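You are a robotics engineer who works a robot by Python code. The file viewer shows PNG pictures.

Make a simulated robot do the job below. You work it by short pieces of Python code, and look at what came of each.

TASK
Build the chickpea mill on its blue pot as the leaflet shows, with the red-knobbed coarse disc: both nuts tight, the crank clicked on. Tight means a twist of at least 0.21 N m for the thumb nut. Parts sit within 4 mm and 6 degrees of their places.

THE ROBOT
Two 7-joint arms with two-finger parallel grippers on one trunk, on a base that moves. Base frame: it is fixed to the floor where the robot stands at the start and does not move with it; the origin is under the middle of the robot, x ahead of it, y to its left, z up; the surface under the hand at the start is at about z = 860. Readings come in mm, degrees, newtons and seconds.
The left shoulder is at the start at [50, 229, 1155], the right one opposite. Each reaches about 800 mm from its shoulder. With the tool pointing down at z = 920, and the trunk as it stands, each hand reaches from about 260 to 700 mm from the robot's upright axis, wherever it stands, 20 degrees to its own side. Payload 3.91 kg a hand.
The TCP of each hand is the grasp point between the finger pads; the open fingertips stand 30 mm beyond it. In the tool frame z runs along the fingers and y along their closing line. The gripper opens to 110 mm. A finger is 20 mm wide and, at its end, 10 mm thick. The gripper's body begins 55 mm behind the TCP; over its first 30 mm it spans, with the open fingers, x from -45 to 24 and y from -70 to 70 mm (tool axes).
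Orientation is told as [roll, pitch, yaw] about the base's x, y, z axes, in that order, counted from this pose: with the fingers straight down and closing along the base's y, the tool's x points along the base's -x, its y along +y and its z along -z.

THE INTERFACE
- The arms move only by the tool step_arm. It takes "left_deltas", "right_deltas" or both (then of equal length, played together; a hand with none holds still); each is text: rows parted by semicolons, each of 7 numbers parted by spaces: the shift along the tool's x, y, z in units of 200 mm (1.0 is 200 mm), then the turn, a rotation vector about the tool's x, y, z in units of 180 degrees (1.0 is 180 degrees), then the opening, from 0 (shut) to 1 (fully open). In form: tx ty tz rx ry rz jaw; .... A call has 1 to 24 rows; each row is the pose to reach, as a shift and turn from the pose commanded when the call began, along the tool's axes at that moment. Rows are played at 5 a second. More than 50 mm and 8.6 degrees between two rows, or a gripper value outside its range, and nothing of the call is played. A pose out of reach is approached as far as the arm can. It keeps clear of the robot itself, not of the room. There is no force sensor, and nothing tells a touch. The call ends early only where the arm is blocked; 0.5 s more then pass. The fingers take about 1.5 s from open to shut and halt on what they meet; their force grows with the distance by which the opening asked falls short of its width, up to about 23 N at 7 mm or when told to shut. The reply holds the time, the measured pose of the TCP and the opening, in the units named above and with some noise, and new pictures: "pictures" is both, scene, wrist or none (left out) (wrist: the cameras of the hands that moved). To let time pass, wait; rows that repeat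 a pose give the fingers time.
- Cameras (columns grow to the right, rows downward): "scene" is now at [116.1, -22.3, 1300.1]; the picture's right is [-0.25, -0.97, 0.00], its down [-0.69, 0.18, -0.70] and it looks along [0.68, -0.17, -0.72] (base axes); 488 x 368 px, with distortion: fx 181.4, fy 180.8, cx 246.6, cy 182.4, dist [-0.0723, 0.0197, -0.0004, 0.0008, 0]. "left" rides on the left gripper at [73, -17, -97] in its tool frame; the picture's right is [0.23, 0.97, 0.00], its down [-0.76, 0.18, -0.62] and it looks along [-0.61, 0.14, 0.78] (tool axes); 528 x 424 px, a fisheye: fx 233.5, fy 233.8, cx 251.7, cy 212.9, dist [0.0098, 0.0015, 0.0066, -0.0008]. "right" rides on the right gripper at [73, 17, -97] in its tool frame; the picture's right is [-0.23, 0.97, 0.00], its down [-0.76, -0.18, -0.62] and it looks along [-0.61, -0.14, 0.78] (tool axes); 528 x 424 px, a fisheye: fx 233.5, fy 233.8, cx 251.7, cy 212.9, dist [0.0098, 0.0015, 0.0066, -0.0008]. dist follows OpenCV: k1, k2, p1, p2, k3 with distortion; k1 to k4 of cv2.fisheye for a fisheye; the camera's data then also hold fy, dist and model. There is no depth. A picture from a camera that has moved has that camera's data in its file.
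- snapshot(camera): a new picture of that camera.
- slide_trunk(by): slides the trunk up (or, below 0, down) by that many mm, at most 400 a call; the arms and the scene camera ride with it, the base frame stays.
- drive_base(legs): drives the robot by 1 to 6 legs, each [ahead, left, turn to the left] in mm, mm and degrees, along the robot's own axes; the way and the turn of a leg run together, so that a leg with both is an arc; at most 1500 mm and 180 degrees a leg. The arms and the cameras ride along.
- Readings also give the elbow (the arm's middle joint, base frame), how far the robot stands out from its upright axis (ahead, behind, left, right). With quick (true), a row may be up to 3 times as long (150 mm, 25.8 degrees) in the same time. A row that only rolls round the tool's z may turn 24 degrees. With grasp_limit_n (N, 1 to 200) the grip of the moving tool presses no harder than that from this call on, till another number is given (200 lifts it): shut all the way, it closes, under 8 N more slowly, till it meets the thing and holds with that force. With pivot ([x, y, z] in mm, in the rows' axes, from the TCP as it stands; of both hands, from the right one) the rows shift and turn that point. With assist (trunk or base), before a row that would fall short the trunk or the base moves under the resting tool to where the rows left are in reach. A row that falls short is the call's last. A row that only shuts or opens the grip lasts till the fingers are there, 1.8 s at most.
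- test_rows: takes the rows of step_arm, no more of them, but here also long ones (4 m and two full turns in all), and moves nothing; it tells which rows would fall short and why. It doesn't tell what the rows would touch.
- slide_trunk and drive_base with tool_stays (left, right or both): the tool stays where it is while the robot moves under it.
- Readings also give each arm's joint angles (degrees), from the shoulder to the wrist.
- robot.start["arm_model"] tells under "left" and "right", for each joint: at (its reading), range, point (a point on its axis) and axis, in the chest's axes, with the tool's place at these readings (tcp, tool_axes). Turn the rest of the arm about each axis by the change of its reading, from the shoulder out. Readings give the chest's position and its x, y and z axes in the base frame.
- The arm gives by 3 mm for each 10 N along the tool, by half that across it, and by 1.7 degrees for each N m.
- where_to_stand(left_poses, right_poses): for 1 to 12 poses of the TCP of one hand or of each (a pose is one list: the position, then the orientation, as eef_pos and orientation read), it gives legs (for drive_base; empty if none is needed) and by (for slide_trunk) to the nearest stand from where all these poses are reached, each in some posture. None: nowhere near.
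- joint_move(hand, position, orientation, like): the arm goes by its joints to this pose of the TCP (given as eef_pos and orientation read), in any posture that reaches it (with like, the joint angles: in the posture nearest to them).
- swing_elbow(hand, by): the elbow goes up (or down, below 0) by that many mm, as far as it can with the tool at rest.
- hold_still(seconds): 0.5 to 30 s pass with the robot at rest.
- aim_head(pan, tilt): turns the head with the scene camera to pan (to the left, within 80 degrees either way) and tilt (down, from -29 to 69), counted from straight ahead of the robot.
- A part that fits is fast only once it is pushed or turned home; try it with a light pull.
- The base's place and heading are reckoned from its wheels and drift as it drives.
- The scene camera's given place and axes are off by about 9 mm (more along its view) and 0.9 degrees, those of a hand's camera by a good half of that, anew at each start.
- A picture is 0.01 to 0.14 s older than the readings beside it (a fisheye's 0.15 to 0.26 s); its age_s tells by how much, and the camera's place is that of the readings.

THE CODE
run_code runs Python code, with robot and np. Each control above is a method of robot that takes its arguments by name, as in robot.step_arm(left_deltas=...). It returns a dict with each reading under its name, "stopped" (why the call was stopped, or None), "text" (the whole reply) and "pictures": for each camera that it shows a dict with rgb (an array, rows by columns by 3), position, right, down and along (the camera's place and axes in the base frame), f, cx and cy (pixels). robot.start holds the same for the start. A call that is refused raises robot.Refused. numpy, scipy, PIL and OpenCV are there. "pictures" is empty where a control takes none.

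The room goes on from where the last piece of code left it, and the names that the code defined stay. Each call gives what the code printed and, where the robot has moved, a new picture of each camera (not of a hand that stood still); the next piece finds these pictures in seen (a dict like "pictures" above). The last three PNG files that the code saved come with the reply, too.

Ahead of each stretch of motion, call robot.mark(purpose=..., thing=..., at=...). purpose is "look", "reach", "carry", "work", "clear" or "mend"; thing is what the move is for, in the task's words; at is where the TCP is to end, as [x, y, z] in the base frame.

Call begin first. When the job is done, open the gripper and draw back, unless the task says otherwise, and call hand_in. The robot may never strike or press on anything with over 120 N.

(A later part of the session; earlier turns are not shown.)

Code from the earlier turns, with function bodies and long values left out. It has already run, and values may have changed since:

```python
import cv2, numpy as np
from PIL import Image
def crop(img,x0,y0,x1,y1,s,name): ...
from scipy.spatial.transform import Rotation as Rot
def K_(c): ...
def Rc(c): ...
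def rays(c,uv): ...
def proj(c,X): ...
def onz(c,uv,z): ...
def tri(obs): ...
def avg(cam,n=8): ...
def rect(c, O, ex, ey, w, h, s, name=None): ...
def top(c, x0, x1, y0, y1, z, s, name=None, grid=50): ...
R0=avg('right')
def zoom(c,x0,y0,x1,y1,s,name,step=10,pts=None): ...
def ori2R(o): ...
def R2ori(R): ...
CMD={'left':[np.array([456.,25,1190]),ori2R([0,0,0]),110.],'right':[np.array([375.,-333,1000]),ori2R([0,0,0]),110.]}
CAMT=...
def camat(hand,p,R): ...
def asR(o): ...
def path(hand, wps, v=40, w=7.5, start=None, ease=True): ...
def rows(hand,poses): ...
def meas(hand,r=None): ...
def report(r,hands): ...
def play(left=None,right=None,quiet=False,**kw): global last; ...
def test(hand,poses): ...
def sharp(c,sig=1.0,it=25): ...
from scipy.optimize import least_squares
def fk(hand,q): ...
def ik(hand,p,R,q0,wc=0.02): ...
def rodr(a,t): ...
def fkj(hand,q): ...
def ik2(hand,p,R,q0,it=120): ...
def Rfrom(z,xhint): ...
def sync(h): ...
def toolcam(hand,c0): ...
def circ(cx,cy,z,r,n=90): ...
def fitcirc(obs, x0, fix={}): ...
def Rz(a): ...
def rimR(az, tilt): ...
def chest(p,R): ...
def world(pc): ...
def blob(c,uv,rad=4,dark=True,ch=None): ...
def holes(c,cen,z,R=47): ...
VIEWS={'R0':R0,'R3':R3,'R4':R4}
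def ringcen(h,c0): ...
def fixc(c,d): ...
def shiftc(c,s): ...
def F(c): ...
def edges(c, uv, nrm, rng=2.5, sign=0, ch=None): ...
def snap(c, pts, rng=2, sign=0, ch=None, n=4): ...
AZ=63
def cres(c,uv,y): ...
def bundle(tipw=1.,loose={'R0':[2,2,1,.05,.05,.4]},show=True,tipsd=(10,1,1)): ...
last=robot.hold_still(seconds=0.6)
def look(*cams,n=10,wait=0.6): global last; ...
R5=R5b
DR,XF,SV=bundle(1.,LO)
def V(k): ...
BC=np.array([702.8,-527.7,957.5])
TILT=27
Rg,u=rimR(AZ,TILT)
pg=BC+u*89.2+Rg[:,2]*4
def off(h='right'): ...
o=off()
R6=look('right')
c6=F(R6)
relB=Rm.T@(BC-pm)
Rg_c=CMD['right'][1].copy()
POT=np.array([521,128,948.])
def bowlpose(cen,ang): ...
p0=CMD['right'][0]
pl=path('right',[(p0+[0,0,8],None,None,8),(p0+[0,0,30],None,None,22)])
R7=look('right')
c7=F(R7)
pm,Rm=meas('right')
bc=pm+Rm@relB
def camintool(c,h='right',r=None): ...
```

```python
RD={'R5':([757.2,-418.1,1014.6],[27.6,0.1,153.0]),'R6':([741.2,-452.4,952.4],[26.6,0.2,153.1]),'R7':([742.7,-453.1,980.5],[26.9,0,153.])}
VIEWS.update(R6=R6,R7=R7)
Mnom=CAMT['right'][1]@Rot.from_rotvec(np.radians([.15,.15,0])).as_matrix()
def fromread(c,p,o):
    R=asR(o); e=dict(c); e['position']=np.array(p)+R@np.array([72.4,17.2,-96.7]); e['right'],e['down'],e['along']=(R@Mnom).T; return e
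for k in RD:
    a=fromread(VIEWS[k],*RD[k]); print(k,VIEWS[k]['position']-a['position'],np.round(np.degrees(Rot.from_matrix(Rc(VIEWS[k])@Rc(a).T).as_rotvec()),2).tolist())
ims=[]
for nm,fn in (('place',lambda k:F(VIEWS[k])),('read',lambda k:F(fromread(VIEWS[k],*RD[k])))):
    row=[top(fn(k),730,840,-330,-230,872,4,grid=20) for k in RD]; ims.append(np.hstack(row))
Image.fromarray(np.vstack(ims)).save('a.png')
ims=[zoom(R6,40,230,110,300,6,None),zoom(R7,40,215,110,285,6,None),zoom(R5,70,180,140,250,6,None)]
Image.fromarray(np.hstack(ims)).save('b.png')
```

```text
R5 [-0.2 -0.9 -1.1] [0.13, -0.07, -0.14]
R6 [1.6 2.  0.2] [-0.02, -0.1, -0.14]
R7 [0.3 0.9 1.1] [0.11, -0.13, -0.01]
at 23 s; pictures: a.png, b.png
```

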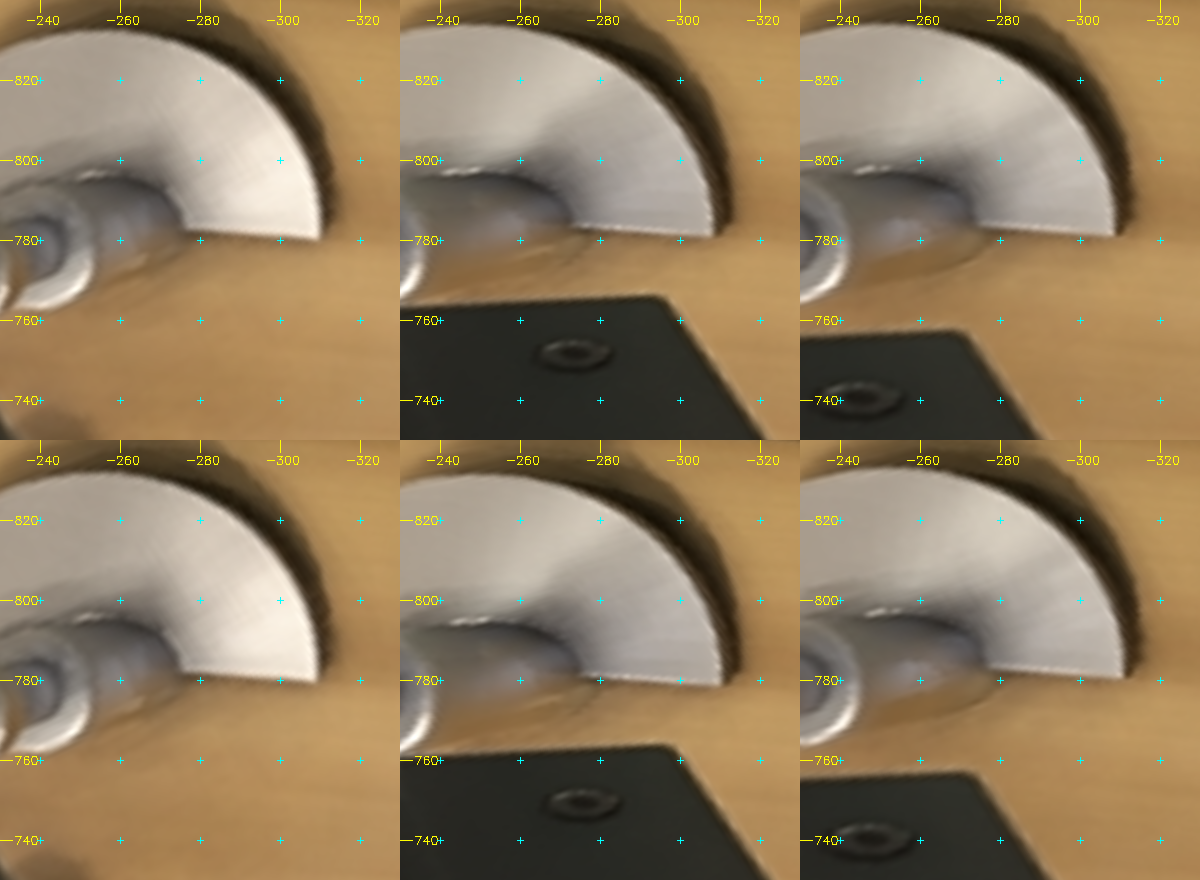

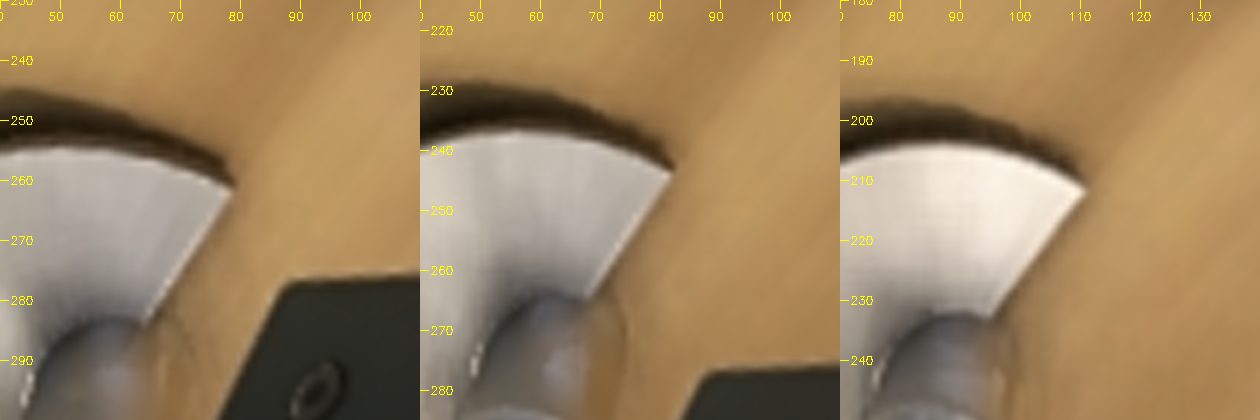

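```python
def toolpose(c):
    R=Rc(c)@Mnom.T; return c['position']-R@np.array([72.4,17.2,-96.7]),R
def smooth(hand,wps,v=42,w=7.5,rad=40,slow_end=True,g=None):
    # rounded corners and gentle ends
    pl=path(hand,wps,v=2,w=.4); P_=np.array([CMD[hand][0]]+[a[0] for a in pl]); Rs=[CMD[hand][1]]+[a[1] for a in pl]; G=np.array([CMD[hand][2]]+[a[2] for a in pl])
    n=len(P_); k=int(rad/2); Ps=P_.copy()
    for i in range(n):
        m=min(k,i,n-1-i); Ps[i]=P_[i-m:i+m+1].mean(0)
    ds=np.array([max(np.linalg.norm(Ps[i+1]-Ps[i])/v,np.degrees(Rot.from_matrix(Rs[i].T@Rs[i+1]).magnitude())/w,1e-6) for i in range(n-1)])
    s=np.r_[0,np.cumsum(ds)]; N=max(1,int(np.ceil(s[-1]+(1.0 if slow_end else 0))))
    wts=np.ones(N)
    if slow_end and N>2: wts[0]=.55; wts[-1]=.45
    tt=np.cumsum(wts)/wts.sum()*s[-1]; out=[]
    for t in tt:
        i=min(np.searchsorted(s,t-1e-9),n-1); i=max(i,1); f=np.clip((t-s[i-1])/(s[i]-s[i-1]),0,1)
        out.append((Ps[i-1]+(Ps[i]-Ps[i-1])*f,Rs[i-1]@Rot.from_rotvec(Rot.from_matrix(Rs[i-1].T@Rs[i]).as_rotvec()*f).as_matrix(),G[i-1]+(G[i]-G[i-1])*f))
    return out
pt,Rt=toolpose(R6); relB=Rt.T@(BC-pt); print(relB,pt)
W=[(*bowlpose([700,-520,1075],0),None)]
for t in (.25,.5,.75,1):
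    W.append((*bowlpose(np.array([700,-520,1075])*(1-t)+np.array([521,128,1072])*t,-90*t),None))
pl=smooth('right',W,v=42); print(len(pl)); r=test('right',pl); assert 'every row' in r['text']
play(right=pl)
R8,L8,S8=look('right','left','scene'); report(last,['right']); print(toolpose(R8)[0]-CMD['right'][0])
zoom(R8,160,0,460,260,4,'a.png',20)
zoom(L8,170,40,340,230,5,'b.png',10)
```

```text
[-0.5 80.3 34.5] [ 743.  -450.2  952.4]
16
every row is in reach
right pos [ 601.2   88.4 1064.6] ori [26.6  0.5 63.2] gap 3.7 err [ 2.7  0.5 -1.7] [-0.6 -0.1  0.2] j [ 107.5    9.2 -107.9   59.9  139.1  -87.3   -1.8] t 26.7
right pos [ 601.4   88.6 1064.2] ori [26.9  0.4 63.1] gap 3.7 err [ 2.9  0.7 -2.1] [-0.4  0.1  0.1] j [ 107.3    9.3 -107.8   59.8  139.1  -87.2   -1.9] t 27.3
[ 2.9 -0.3 -1.6]
at 27 s; pictures: scene, right, a.png, b.png
```

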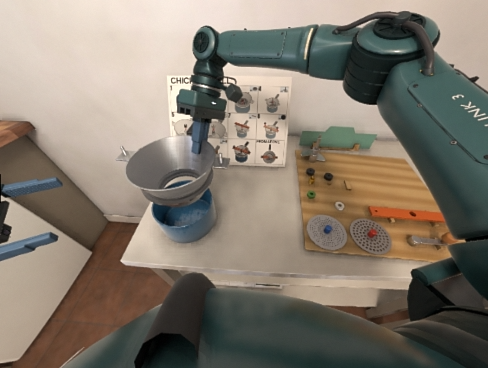

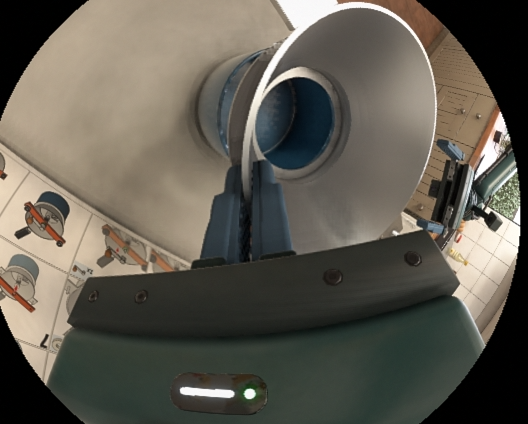

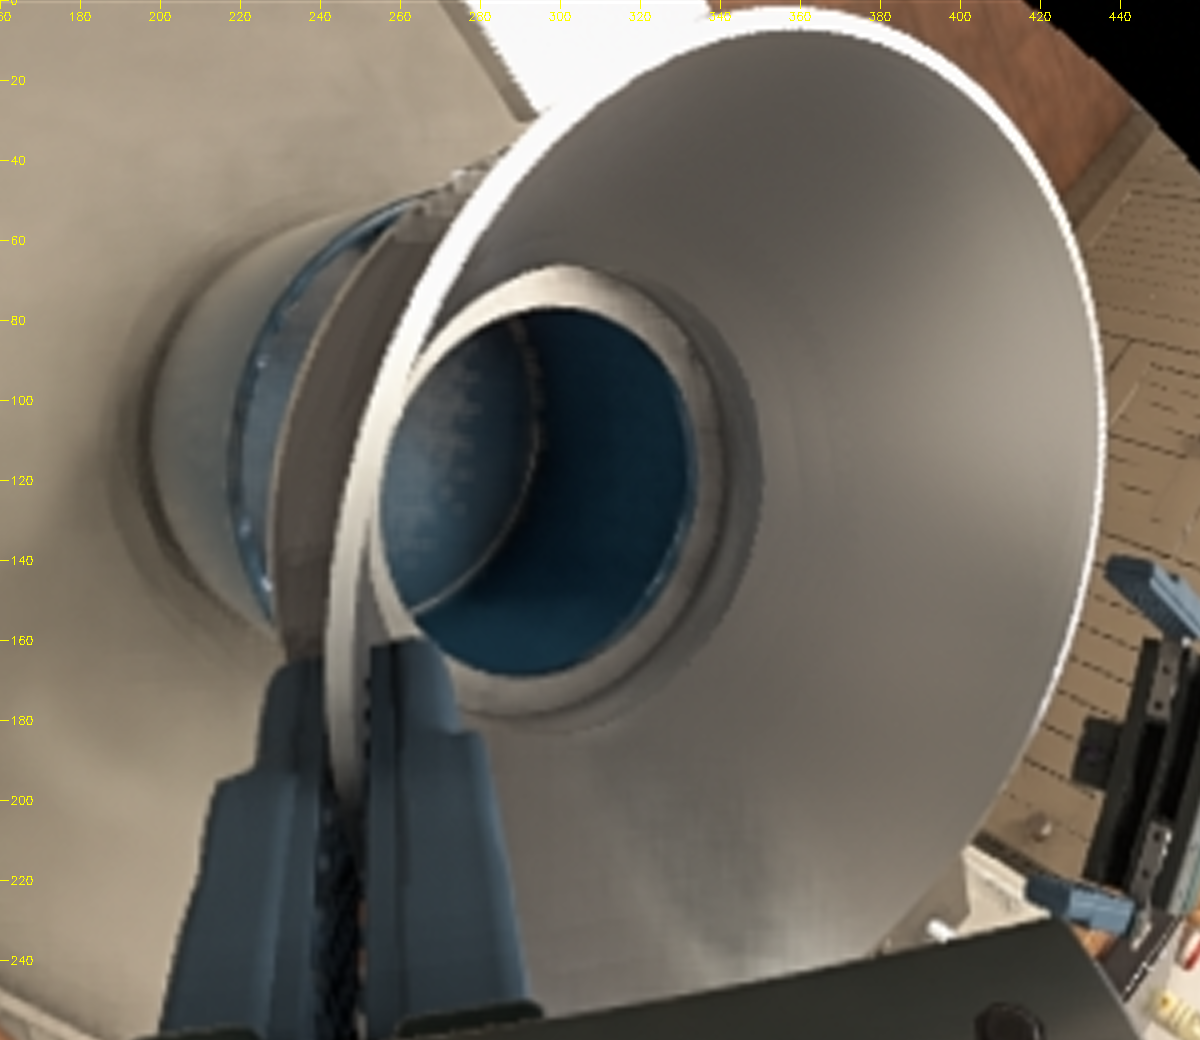

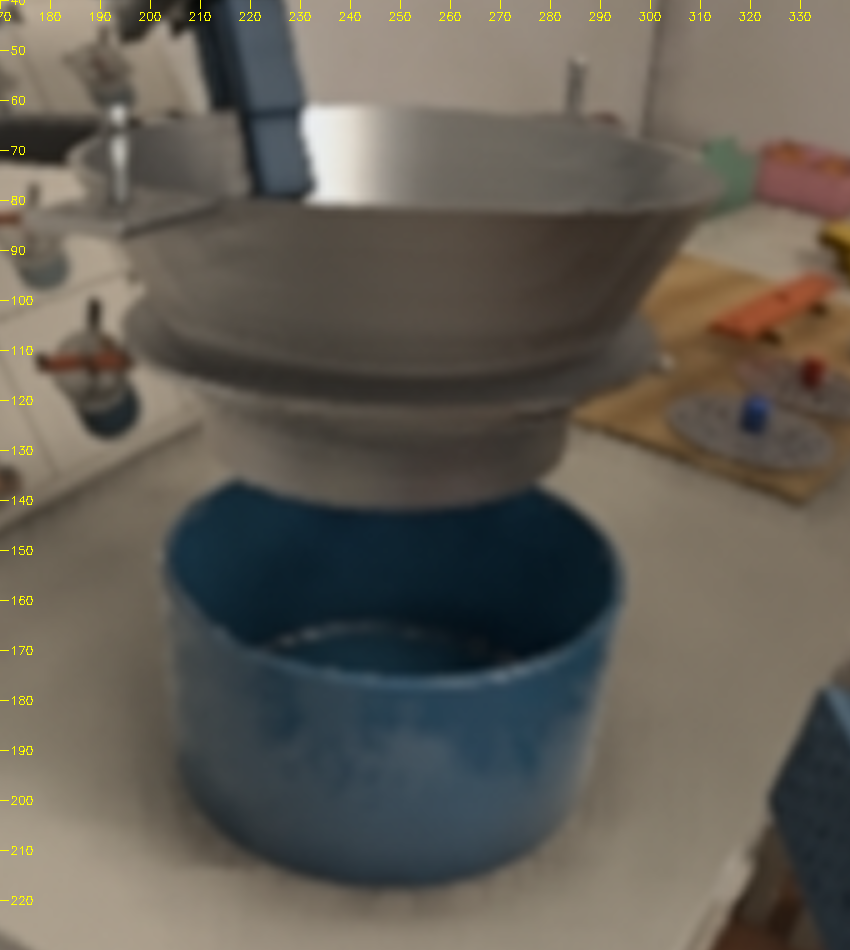

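```python
pt,Rt=toolpose(R8); bc=pt+Rt@relB; print('bowl rim centre',bc)
zoom(S8,110,125,235,255,8,'a.png',10,proj(S8,np.r_[circ(*bc,90.6),circ(*POT,75)]))
c8=F(R8)
prR=[[260,49.5],[250,54.5],[238,65],[227,80],[220,97],[217,115],[218,132],[223,147]]
pbR=[[222,67],[210,77],[201.5,92],[197.7,108],[199,124],[205,137],[213,147]]
piR=[[288,81],[293,93],[294.7,106],[293,120],[287,133],[277,145],[266,152]]
for z in (946,950,954): print(z,fitcirc([(c8,prR),(c8,[[333.5,121],[330,136],[324,148]])],[521,128,z,75],{2:z}))
for z in (862,866): print(z,fitcirc([(c8,pbR)],[521,128,z,75],{2:z,3:75}),fitcirc([(c8,piR)],[521,128,z+4,72],{2:z+4,3:72}))
zoom(R8,180,30,350,190,7,'b.png',10,proj(c8,np.r_[circ(*POT,75),circ(POT[0],POT[1],864,75),circ(bc[0],bc[1],bc[2]-52.5,79.6)]))
```

```text
bowl rim centre [ 523.8  127.6 1070. ]
946 (array([513.8, 132.6, 946. ,  74.1]), np.float64(0.3511583956160017))
950 (array([515.4, 130.3, 950. ,  72.7]), np.float64(0.3445075085780063))
954 (array([516.9, 128.1, 954. ,  71.3]), np.float64(0.33785735445992293))
862 (array([514.5, 136.9, 862. ,  75. ]), np.float64(0.9258620451097536)) (array([515.8, 130.9, 866. ,  72. ]), np.float64(0.8586164281259155))
866 (array([514.9, 136.1, 866. ,  75. ]), np.float64(1.0463743197540658)) (array([517.4, 128.3, 870. ,  72. ]), np.float64(0.9961443130523734))
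at 27 s; pictures: a.png, b.png
```

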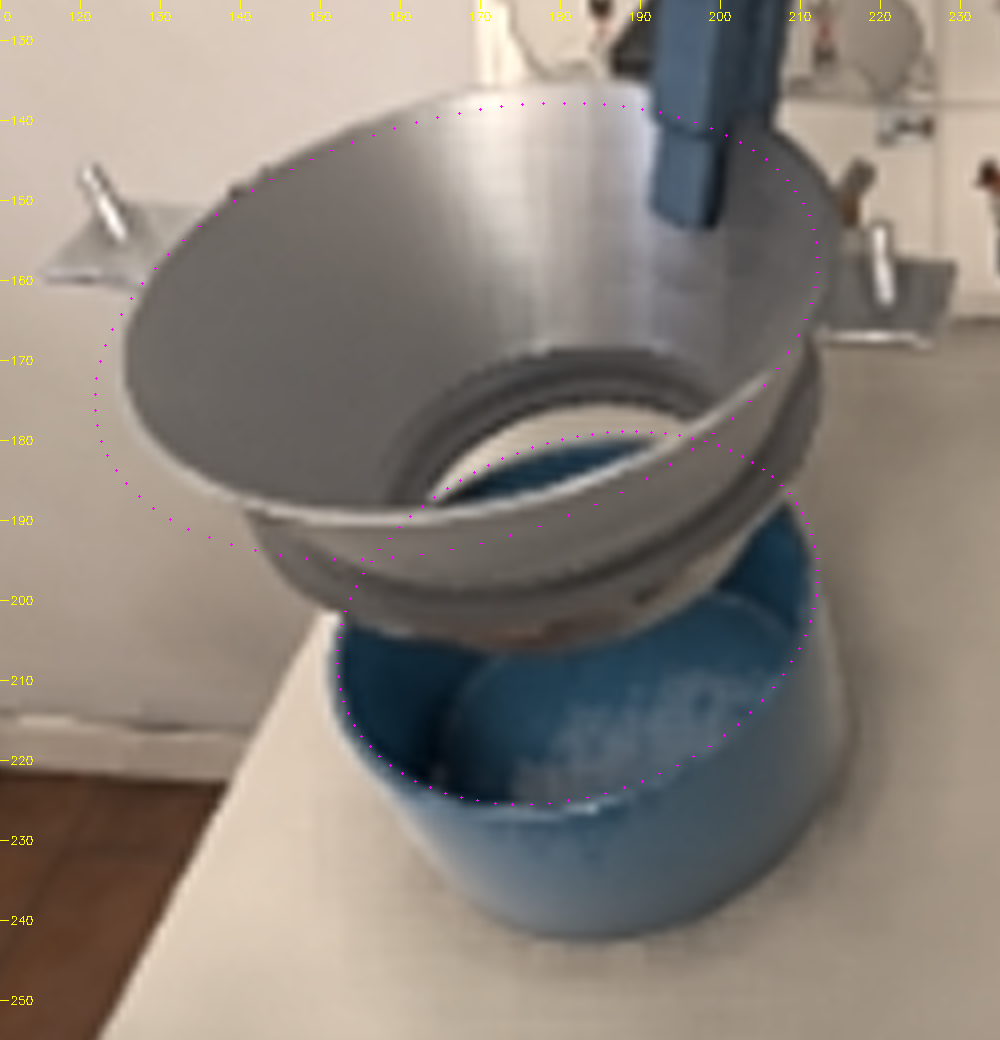

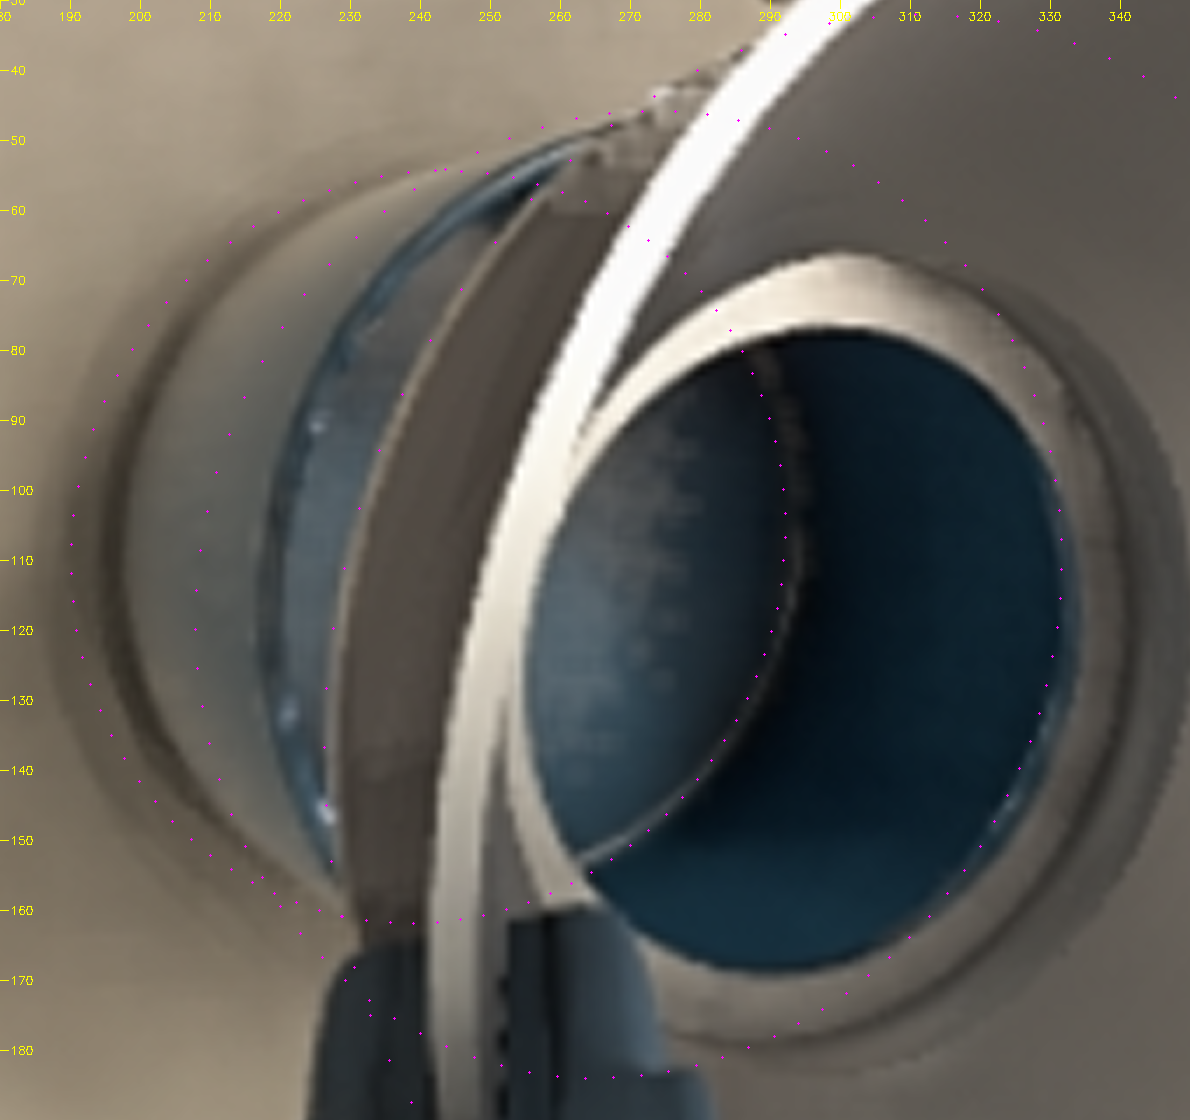

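```python
zoom(S8,295,140,470,260,7,'a.png',10)
zoom(L8,270,60,350,145,10,'b.png',10)
zoom(L8,170,45,325,225,7,'c.png',10)
```

```text
at 27 s; pictures: a.png, b.png, c.png
```

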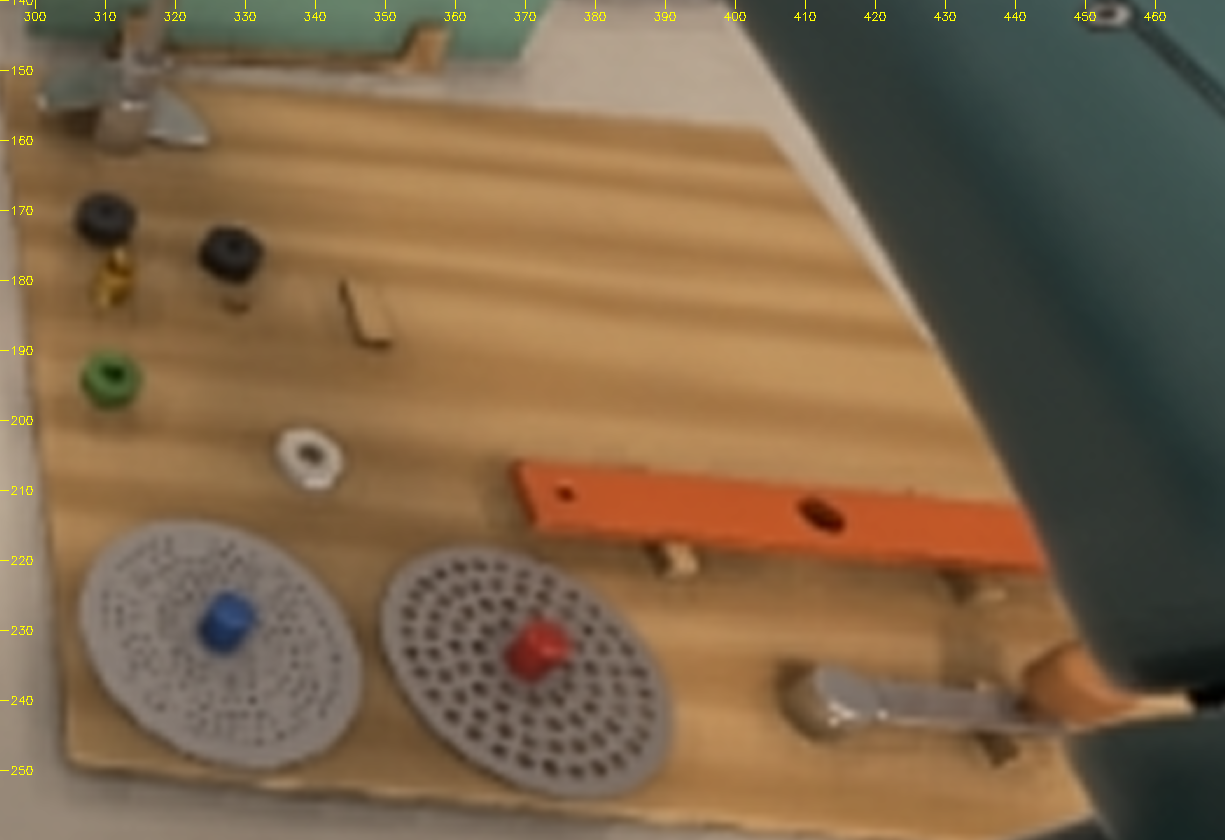

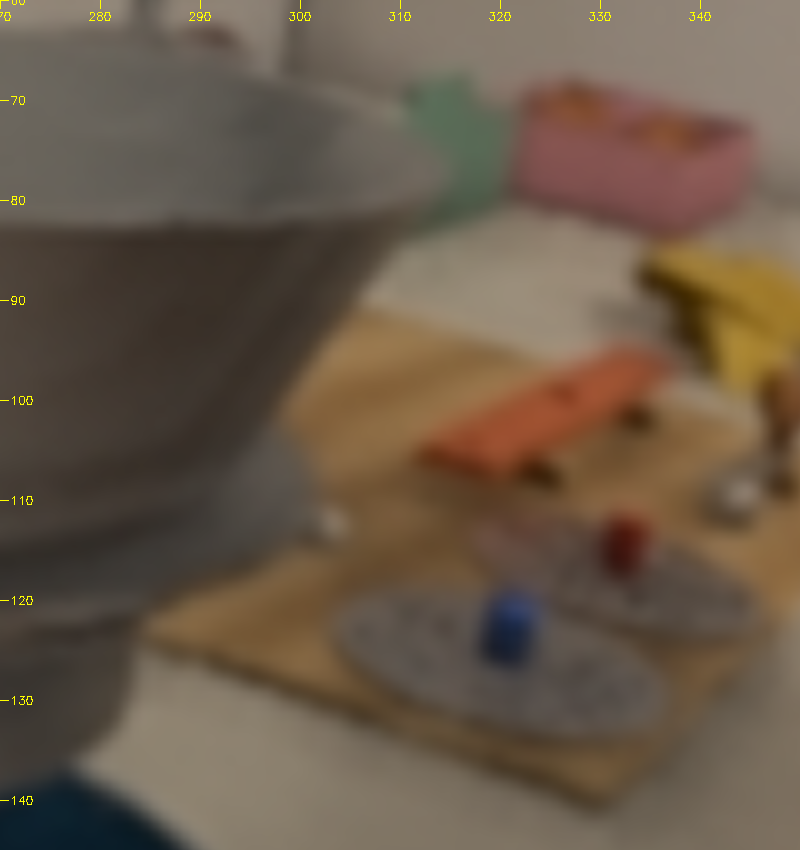

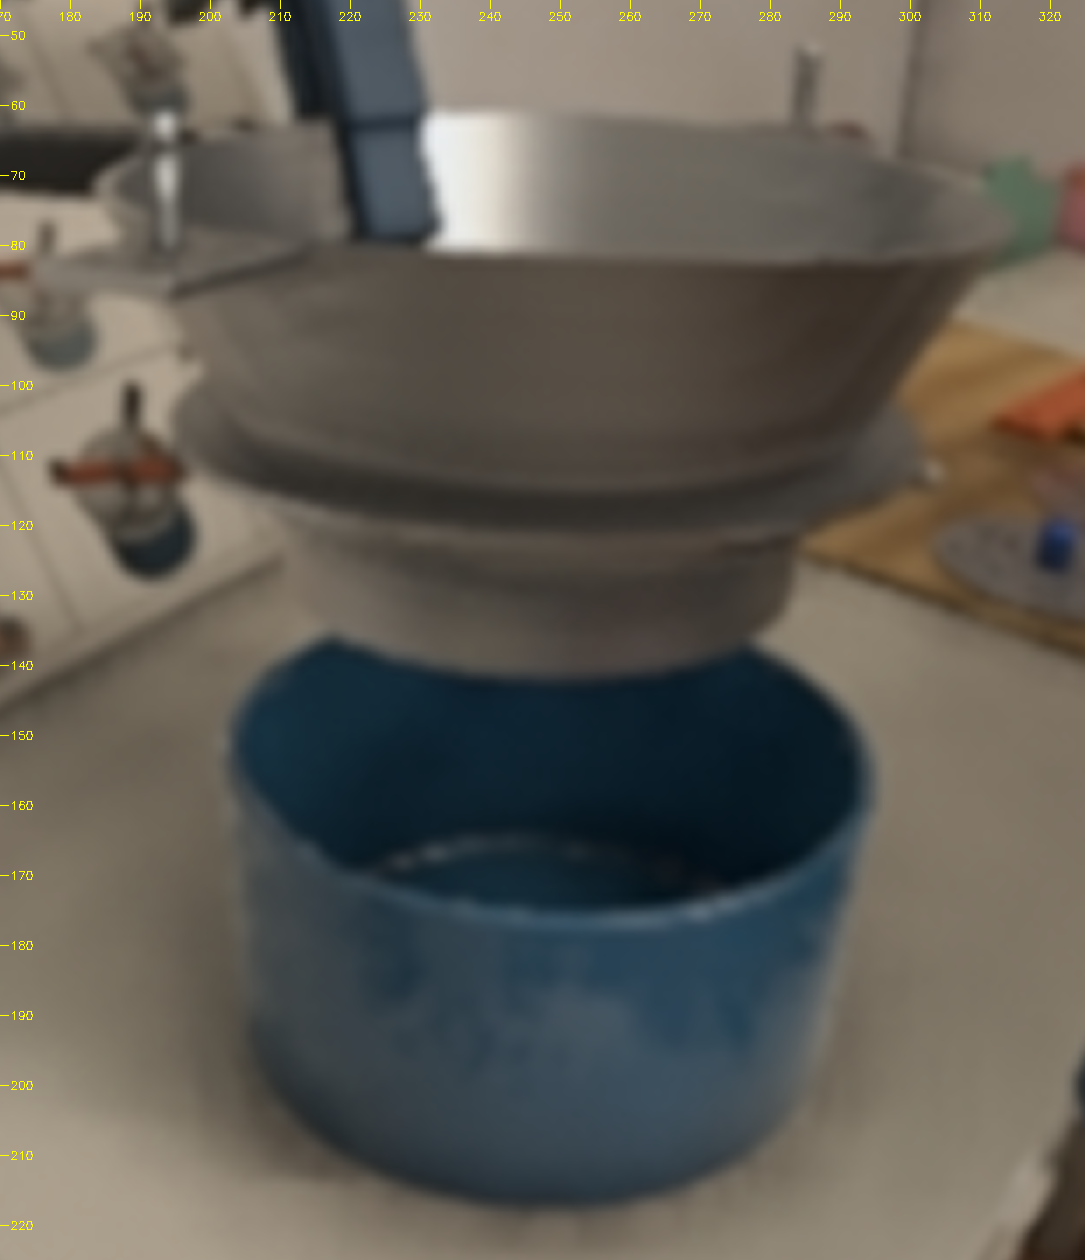

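```python
def solve(par,fn,show=True):
    # par: name -> (x0, sd or None)
    ks=list(par); sz=[np.size(par[k][0]) for k in ks]; ix=np.r_[0,np.cumsum(sz)]; x0=np.concatenate([np.ravel(par[k][0]) for k in ks]).astype(float)
    sd=np.concatenate([np.broadcast_to(1e3 if par[k][1] is None else par[k][1],np.shape(np.ravel(par[k][0]))) for k in ks])
    un=lambda x:{k:(x[ix[i]:ix[i+1]] if np.ndim(par[k][0]) else x[ix[i]]) for i,k in enumerate(ks)}
    s=least_squares(lambda x:np.concatenate([(x-x0)/sd]+[np.ravel(a) for a in fn(un(x))]),x0,loss='soft_l1',f_scale=2,x_scale='jac')
    e=np.sqrt(np.diag(np.linalg.pinv(s.jac.T@s.jac))); X=un(s.x); E=un(e)
    if show:
        with np.printoptions(precision=2):
            for k in ks: print(k,np.round(X[k],2),'+-',np.round(E[k],2))
            print('rms',np.round([np.sqrt(np.mean(np.square(a))) for a in fn(X)],1))
    return X
sS={'washer':blob(S8,[339.3,204.8],3.2),'collar':blob(S8,[311.2,193.3],2.8,ch=[0,1,0]),'barL':blob(S8,[375.8,210.5],2.8),'barM':blob(S8,[412.4,213.6],4.8),'redtop':[373.6,231.6],'nutA':[328.3,175.2],'nutB':[310.3,170.3],'blade':[324.7,159.8]}
sL={'redtop':[332.8,112.4],'barM':[326.3,99.2]}
rimS=[[125.3,169],[127,162],[141,149],[152,143.3],[163,138.5],[183,135.3],[210,143.5],[214.5,152],[213,163],[206,173],[190,184],[176,189],[160,190.5],[145,189],[132,183],[126.5,176]]
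potS=[[151.3,208],[153.5,215.5],[162,224],[172,227.2],[184,226.6],[195,221],[205,213],[211,204],[212,197],[209,189]]
rimL=[[183.5,72],[188,67.5],[200,63.7],[235,61],[255,61.5],[275,63.3],[295,67],[308,71.5],[315,77],[309,81.3],[295,82.6],[275,82.6],[250,81.7],[235,81]]
potL=[[216,136],[207,143],[202.5,152],[205,160],[215,168],[232,174.7],[252,177.8],[270,176.6],[284,171],[292,163],[294.8,156],[291,147.5],[279,138]]
flL=[[194.7,105],[200,112],[212,117.3],[230,121],[250,122],[270,122],[286,119.5],[298,116],[302,110]]
pbL=[[207,197],[213,206],[225,212.8],[240,216.6],[255,217],[268,214],[279,208]]
pbS=[[168,238],[176,241.6],[186,242.2],[198,238.7],[208,231.5],[214,223]]
def fn(x):
    s=fixc(S8,x['dS']); l=fixc(L8,x['dL']); b=x['bowl']; p=x['pot']; B_=np.r_[b,90.6]
    return [(proj(s,[XF[k] for k in sS])-np.array(list(sS.values())))/.5,(proj(l,[XF[k] for k in sL])-np.array(list(sL.values())))/.6,
      cres(s,rimS,B_)/.5,cres(l,rimL,B_)/.6,cres(s,potS,p)/.5,cres(l,potL,p)/.6,cres(c8,prR,p)/.6,cres(l,flL,[b[0],b[1],*x['fl']])/.8,
      cres(l,pbL,[p[0],p[1],*x['pb']])/.8,cres(s,pbS,[p[0],p[1],*x['pb']])/.8,cres(c8,pbR,[p[0],p[1],*x['pb']])/1.]
X8=solve({'dS':(np.zeros(6),[5,5,9,.7,.7,.7]),'dL':(np.zeros(6),[3,3,5,.5,.5,.5]),'bowl':(bc,1.),'pot':([516,130,950,73],None),'fl':([1017,80],None),'pb':([864,72],None)},fn)
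```

```text
dS [ 3.04  5.72  3.61  0.22 -1.28 -0.85] +- [1.74 1.81 0.97 0.22 0.17 0.13]
dL [ 0.05  8.36  1.12 -0.01  0.41  0.39] +- [1.25 1.46 1.64 0.15 0.16 0.19]
bowl [ 523.88  126.62 1069.73] +- [0.67 0.74 0.83]
pot [513.22 134.56 941.32  74.66] +- [0.46 0.52 1.01 0.36]
fl [1017.62   79.42] +- [1.09 0.89]
pb [864.21  74.58] +- [1.88 0.75]
rms [0.8 0.7 1.2 0.6 0.9 1.  1.1 0.5 0.4 0.6 1.2]
at 27 s; pictures: none, as the robot has not moved
```

```python
p0=CMD['right'][0].copy(); sh=np.array([-10.3,7.6,0])
robot.mark(purpose='carry',thing='mill bowl',at=list(p0+sh+[0,0,-73]))
play(right=path('right',[(p0+sh+[0,0,-22],None,None,14),(p0+sh+[0,0,-64],None,None,14)]))
R9,L9,S9=look('right','left','scene'); report(last,['right']); pt,Rt=toolpose(R9); print(pt-CMD['right'][0],pt+Rt@relB)
b9=X8['bowl']+sh+[0,0,-64]; p_=X8['pot']
ov=np.r_[circ(*b9,90.6),circ(b9[0],b9[1],b9[2]-52.1,79.4),circ(*p_),circ(p_[0],p_[1],864,74.6)]
zoom(L9,175,85,325,225,7,'a.png',10,proj(fixc(L9,X8['dL']),ov))
zoom(S9,125,150,235,250,8,'b.png',10,proj(fixc(S9,X8['dS']),ov))
zoom(R9,160,10,350,190,6,'c.png',10,proj(F(R9),ov))
```

```text
right pos [588.5  96.9 999.2] ori [27.  0. 63.] gap 3.7 err [ 0.3  1.4 -3.1] [-0.  0. -0.] j [ 101.9    9.6 -110.    64.6  136.1  -78.8   -1.6] t 28.8
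right pos [588.8  96.9 999.5] ori [27.  0. 63.] gap 3.7 err [ 0.6  1.4 -2.8] [-0.  0. -0.] j [ 102.     9.6 -110.    64.5  136.1  -78.8   -1.6] t 29.4
[ 1.8  0.2 -2.9] [ 512.5  135.9 1004.7]
at 29 s; pictures: scene, right, a.png, b.png, c.png
```

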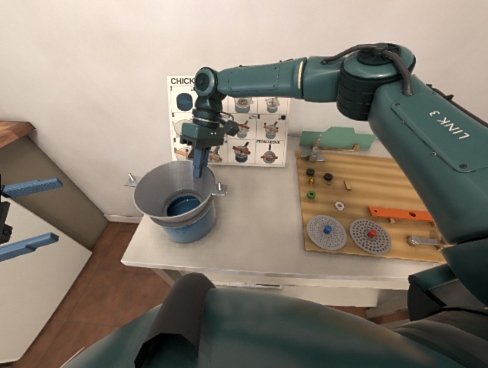

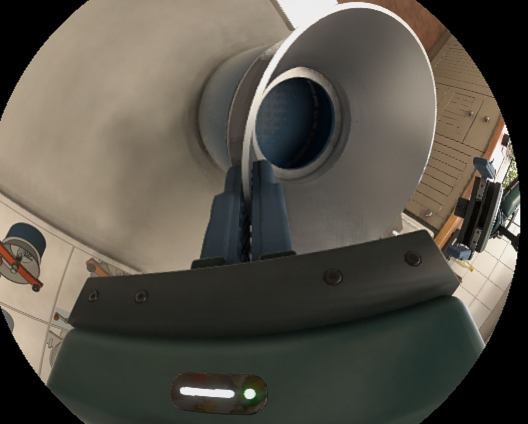

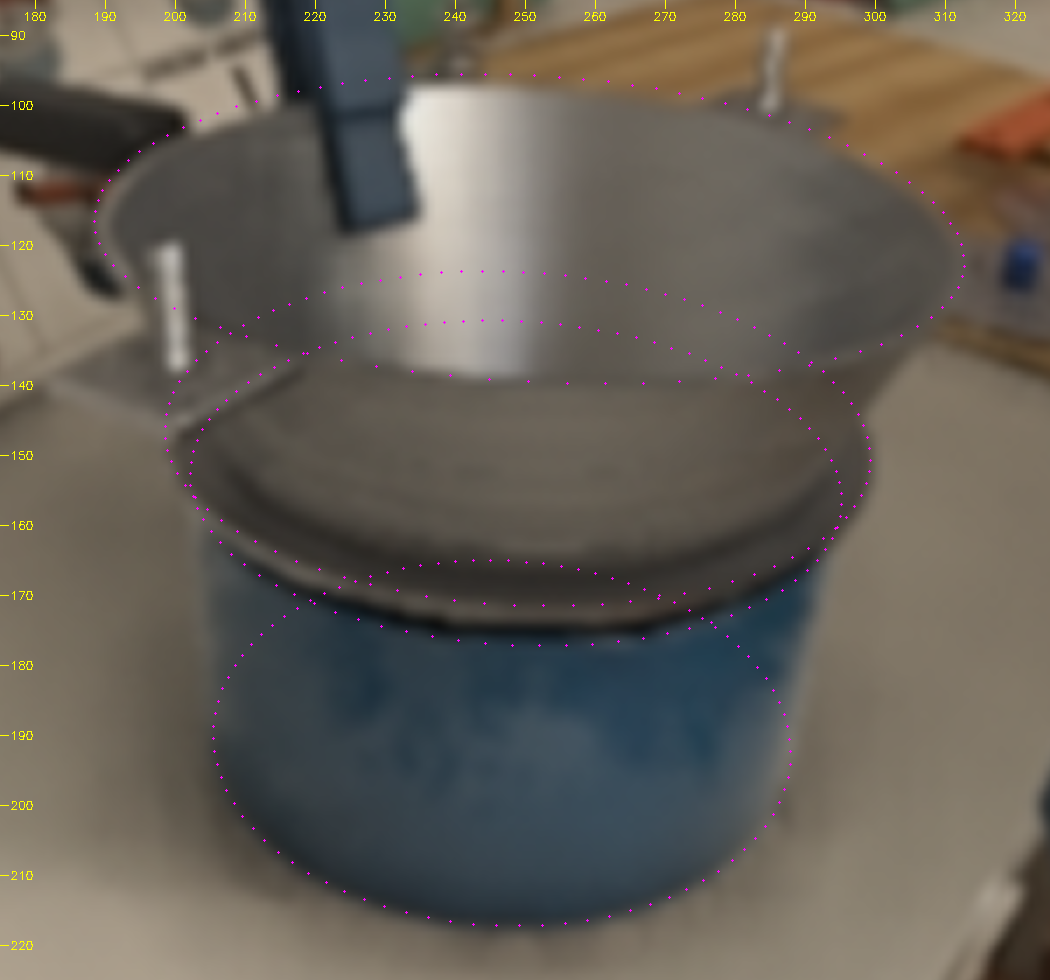

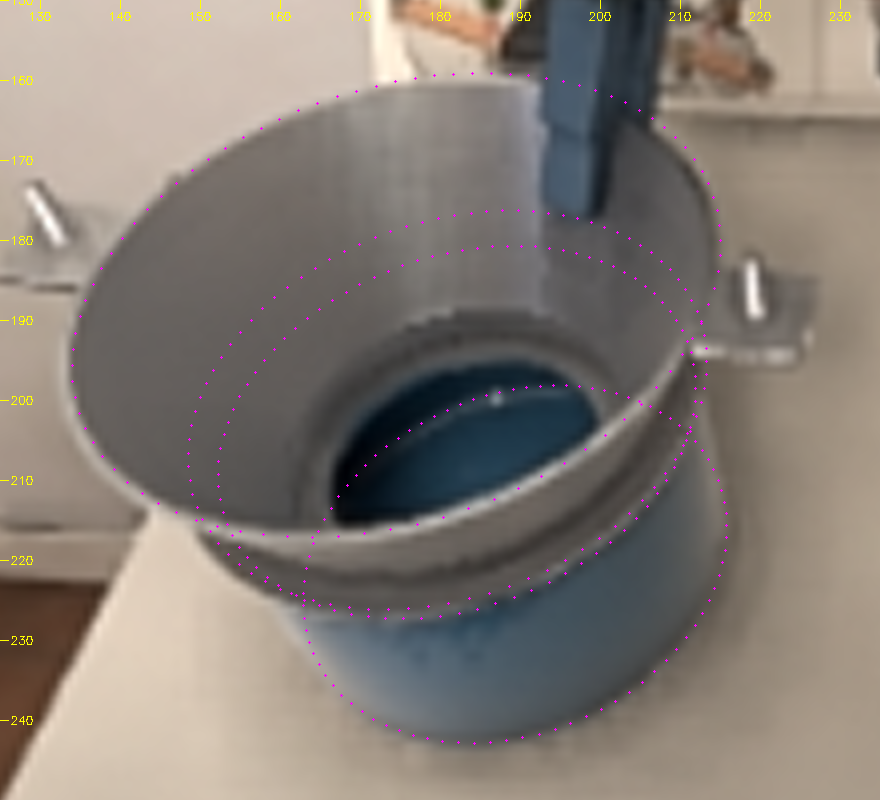

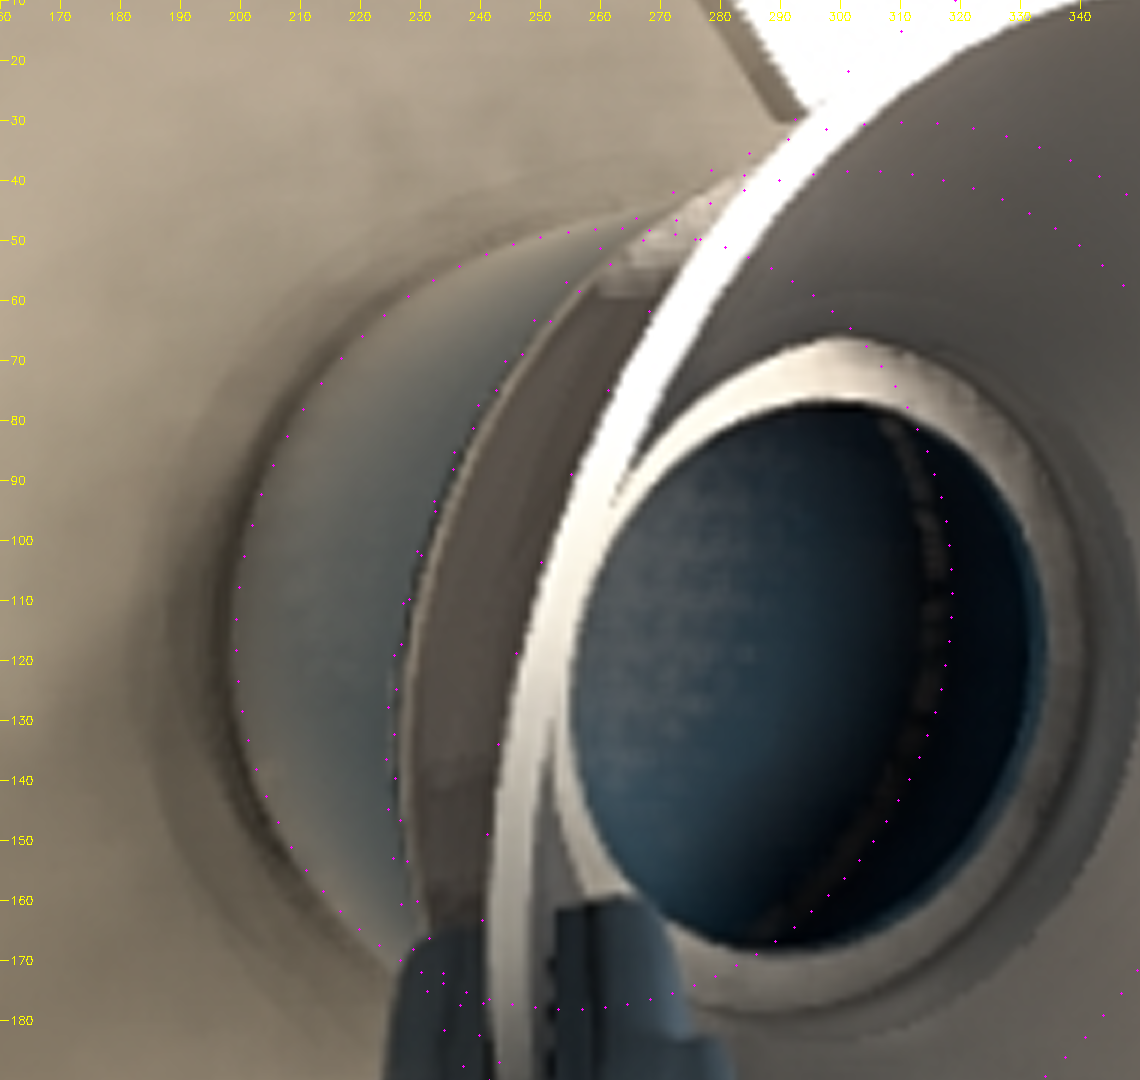

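```python
p0=CMD['right'][0].copy()
play(right=path('right',[(p0+[0.2,-0.3,-9],None,None,3)]))
R10,L10,S10=look('right','left','scene'); report(last,['right']); pt,Rt=toolpose(R10); print(pt-CMD['right'][0],pt+Rt@relB)
b9=X8['bowl']+sh+[0,0,-73]
ov=np.r_[circ(*b9,90.6),circ(b9[0],b9[1],b9[2]-52.1,79.4),circ(p_[0],p_[1],864,74.6)]
zoom(L10,175,85,325,225,7,'a.png',10,proj(fixc(L10,X8['dL']),ov))
zoom(S10,125,150,235,250,8,'b.png',10,proj(fixc(S10,X8['dS']),ov))
print(np.abs(R10['rgb'].astype(int)-R9['rgb'])[0:250,340:430].mean())
```

```text
right pos [588.8  94.5 993.2] ori [27.  -0.1 63. ] gap 3.7 err [ 0.4 -0.7 -0.1] [ 0.1 -0.  -0. ] j [ 101.4   10.  -110.    65.1  135.6  -78.1   -1.6] t 30.4
right pos [588.9  94.4 993.2] ori [27.  -0.1 63. ] gap 3.7 err [ 0.5 -0.8 -0.1] [ 0.1 -0.  -0. ] j [ 101.4   10.  -110.    65.1  135.6  -78.2   -1.7] t 31.0
[ 1.4 -0.6  0.3] [512.3 134.9 999.1]
5.427362962962963
at 31 s; pictures: scene, right, a.png, b.png
```

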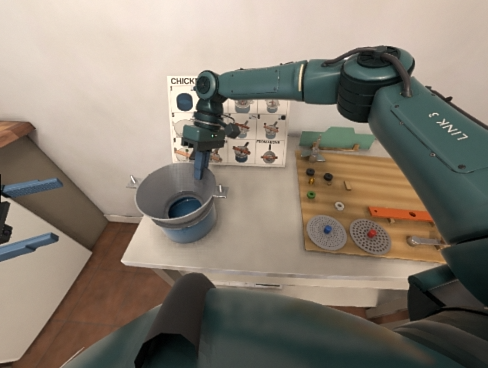

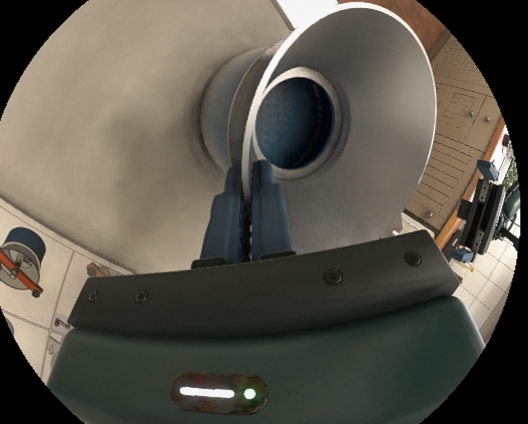

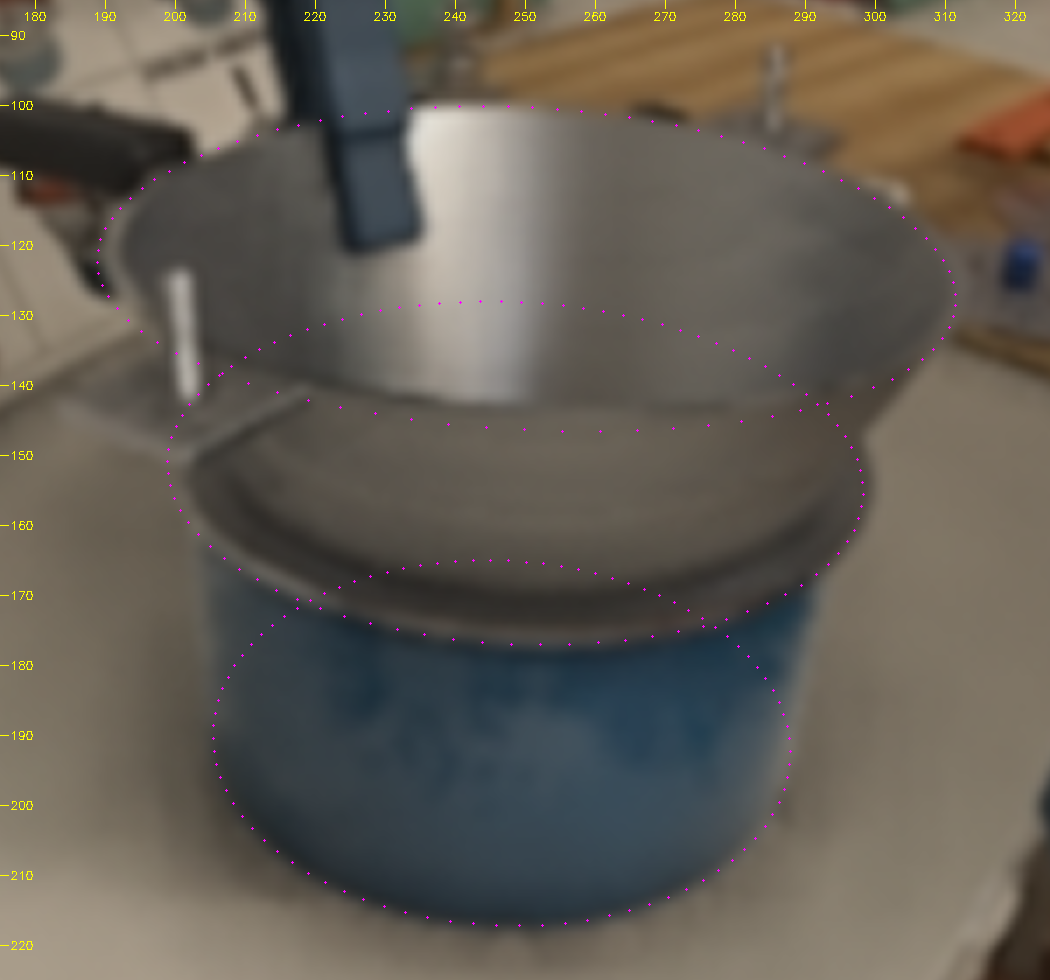

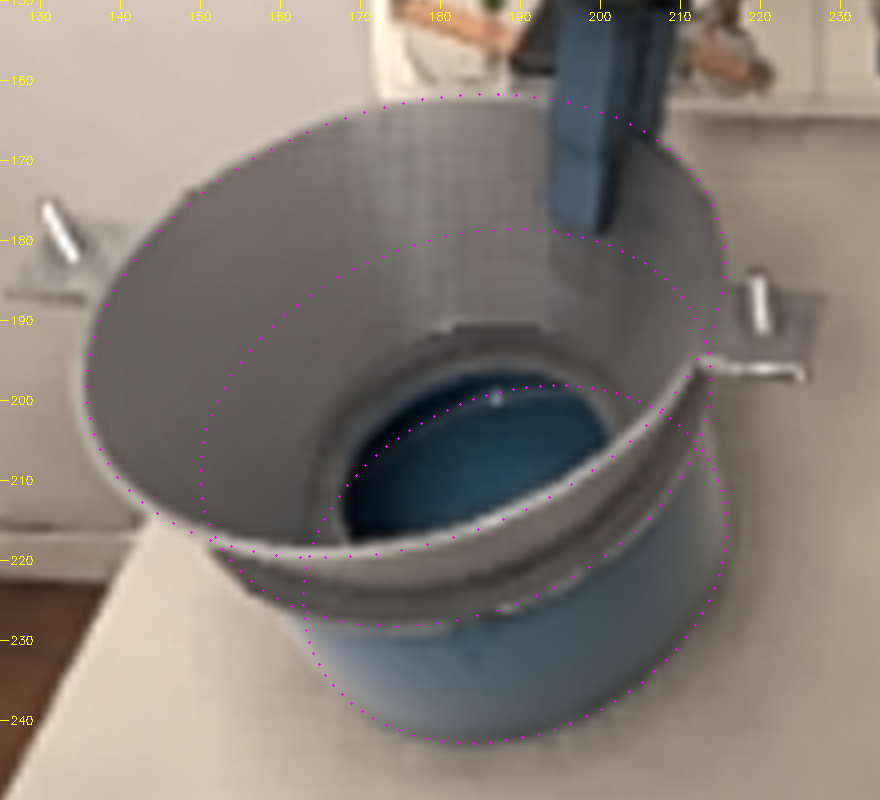

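```python
p0=CMD['right'][0].copy(); Rc0=CMD['right'][1].copy()
robot.mark(purpose='clear',thing='mill bowl',at=list(p0-Rc0[:,2]*75))
play(right=path('right',[(None,None,26)]),quiet=True)
play(right=path('right',[(p0-Rc0[:,2]*15,None,30,15),(p0-Rc0[:,2]*75,None,44,30)]))
R11,L11,S11=look('right','left','scene'); report(last,['right']); c11=F(R11)
b=np.array([512.8,134.6,999.])
ov=np.r_[circ(*b,90.6),circ(b[0],b[1],b[2]-87,43.9),circ(b[0],b[1],b[2]-71.2,52.5)]
zoom(R11,190,0,420,250,5,'a.png',10,proj(c11,ov))
zoom(L11,175,85,325,225,7,'b.png',10,proj(fixc(L11,X8['dL']),np.r_[circ(*b,90.6),circ(b[0],b[1],b[2]-52.1,79.4),circ(p_[0],p_[1],864,74.6)]))
```

```text
right pos [ 620.    79.4 1059.6] ori [27.1  0.  63. ] gap 43.7 err [ 1.3 -0.4 -0.5] [ 0.   0.1 -0. ] j [ 105.7    9.2 -107.7   55.6  138.3  -89.    -5. ] t 32.9
right pos [ 619.9   79.2 1059.4] ori [27.1  0.  63. ] gap 43.7 err [ 1.2 -0.6 -0.7] [ 0.   0.1 -0. ] j [ 105.7    9.3 -107.7   55.7  138.3  -88.9   -5. ] t 33.5
at 33 s; pictures: scene, right, a.png, b.png
```

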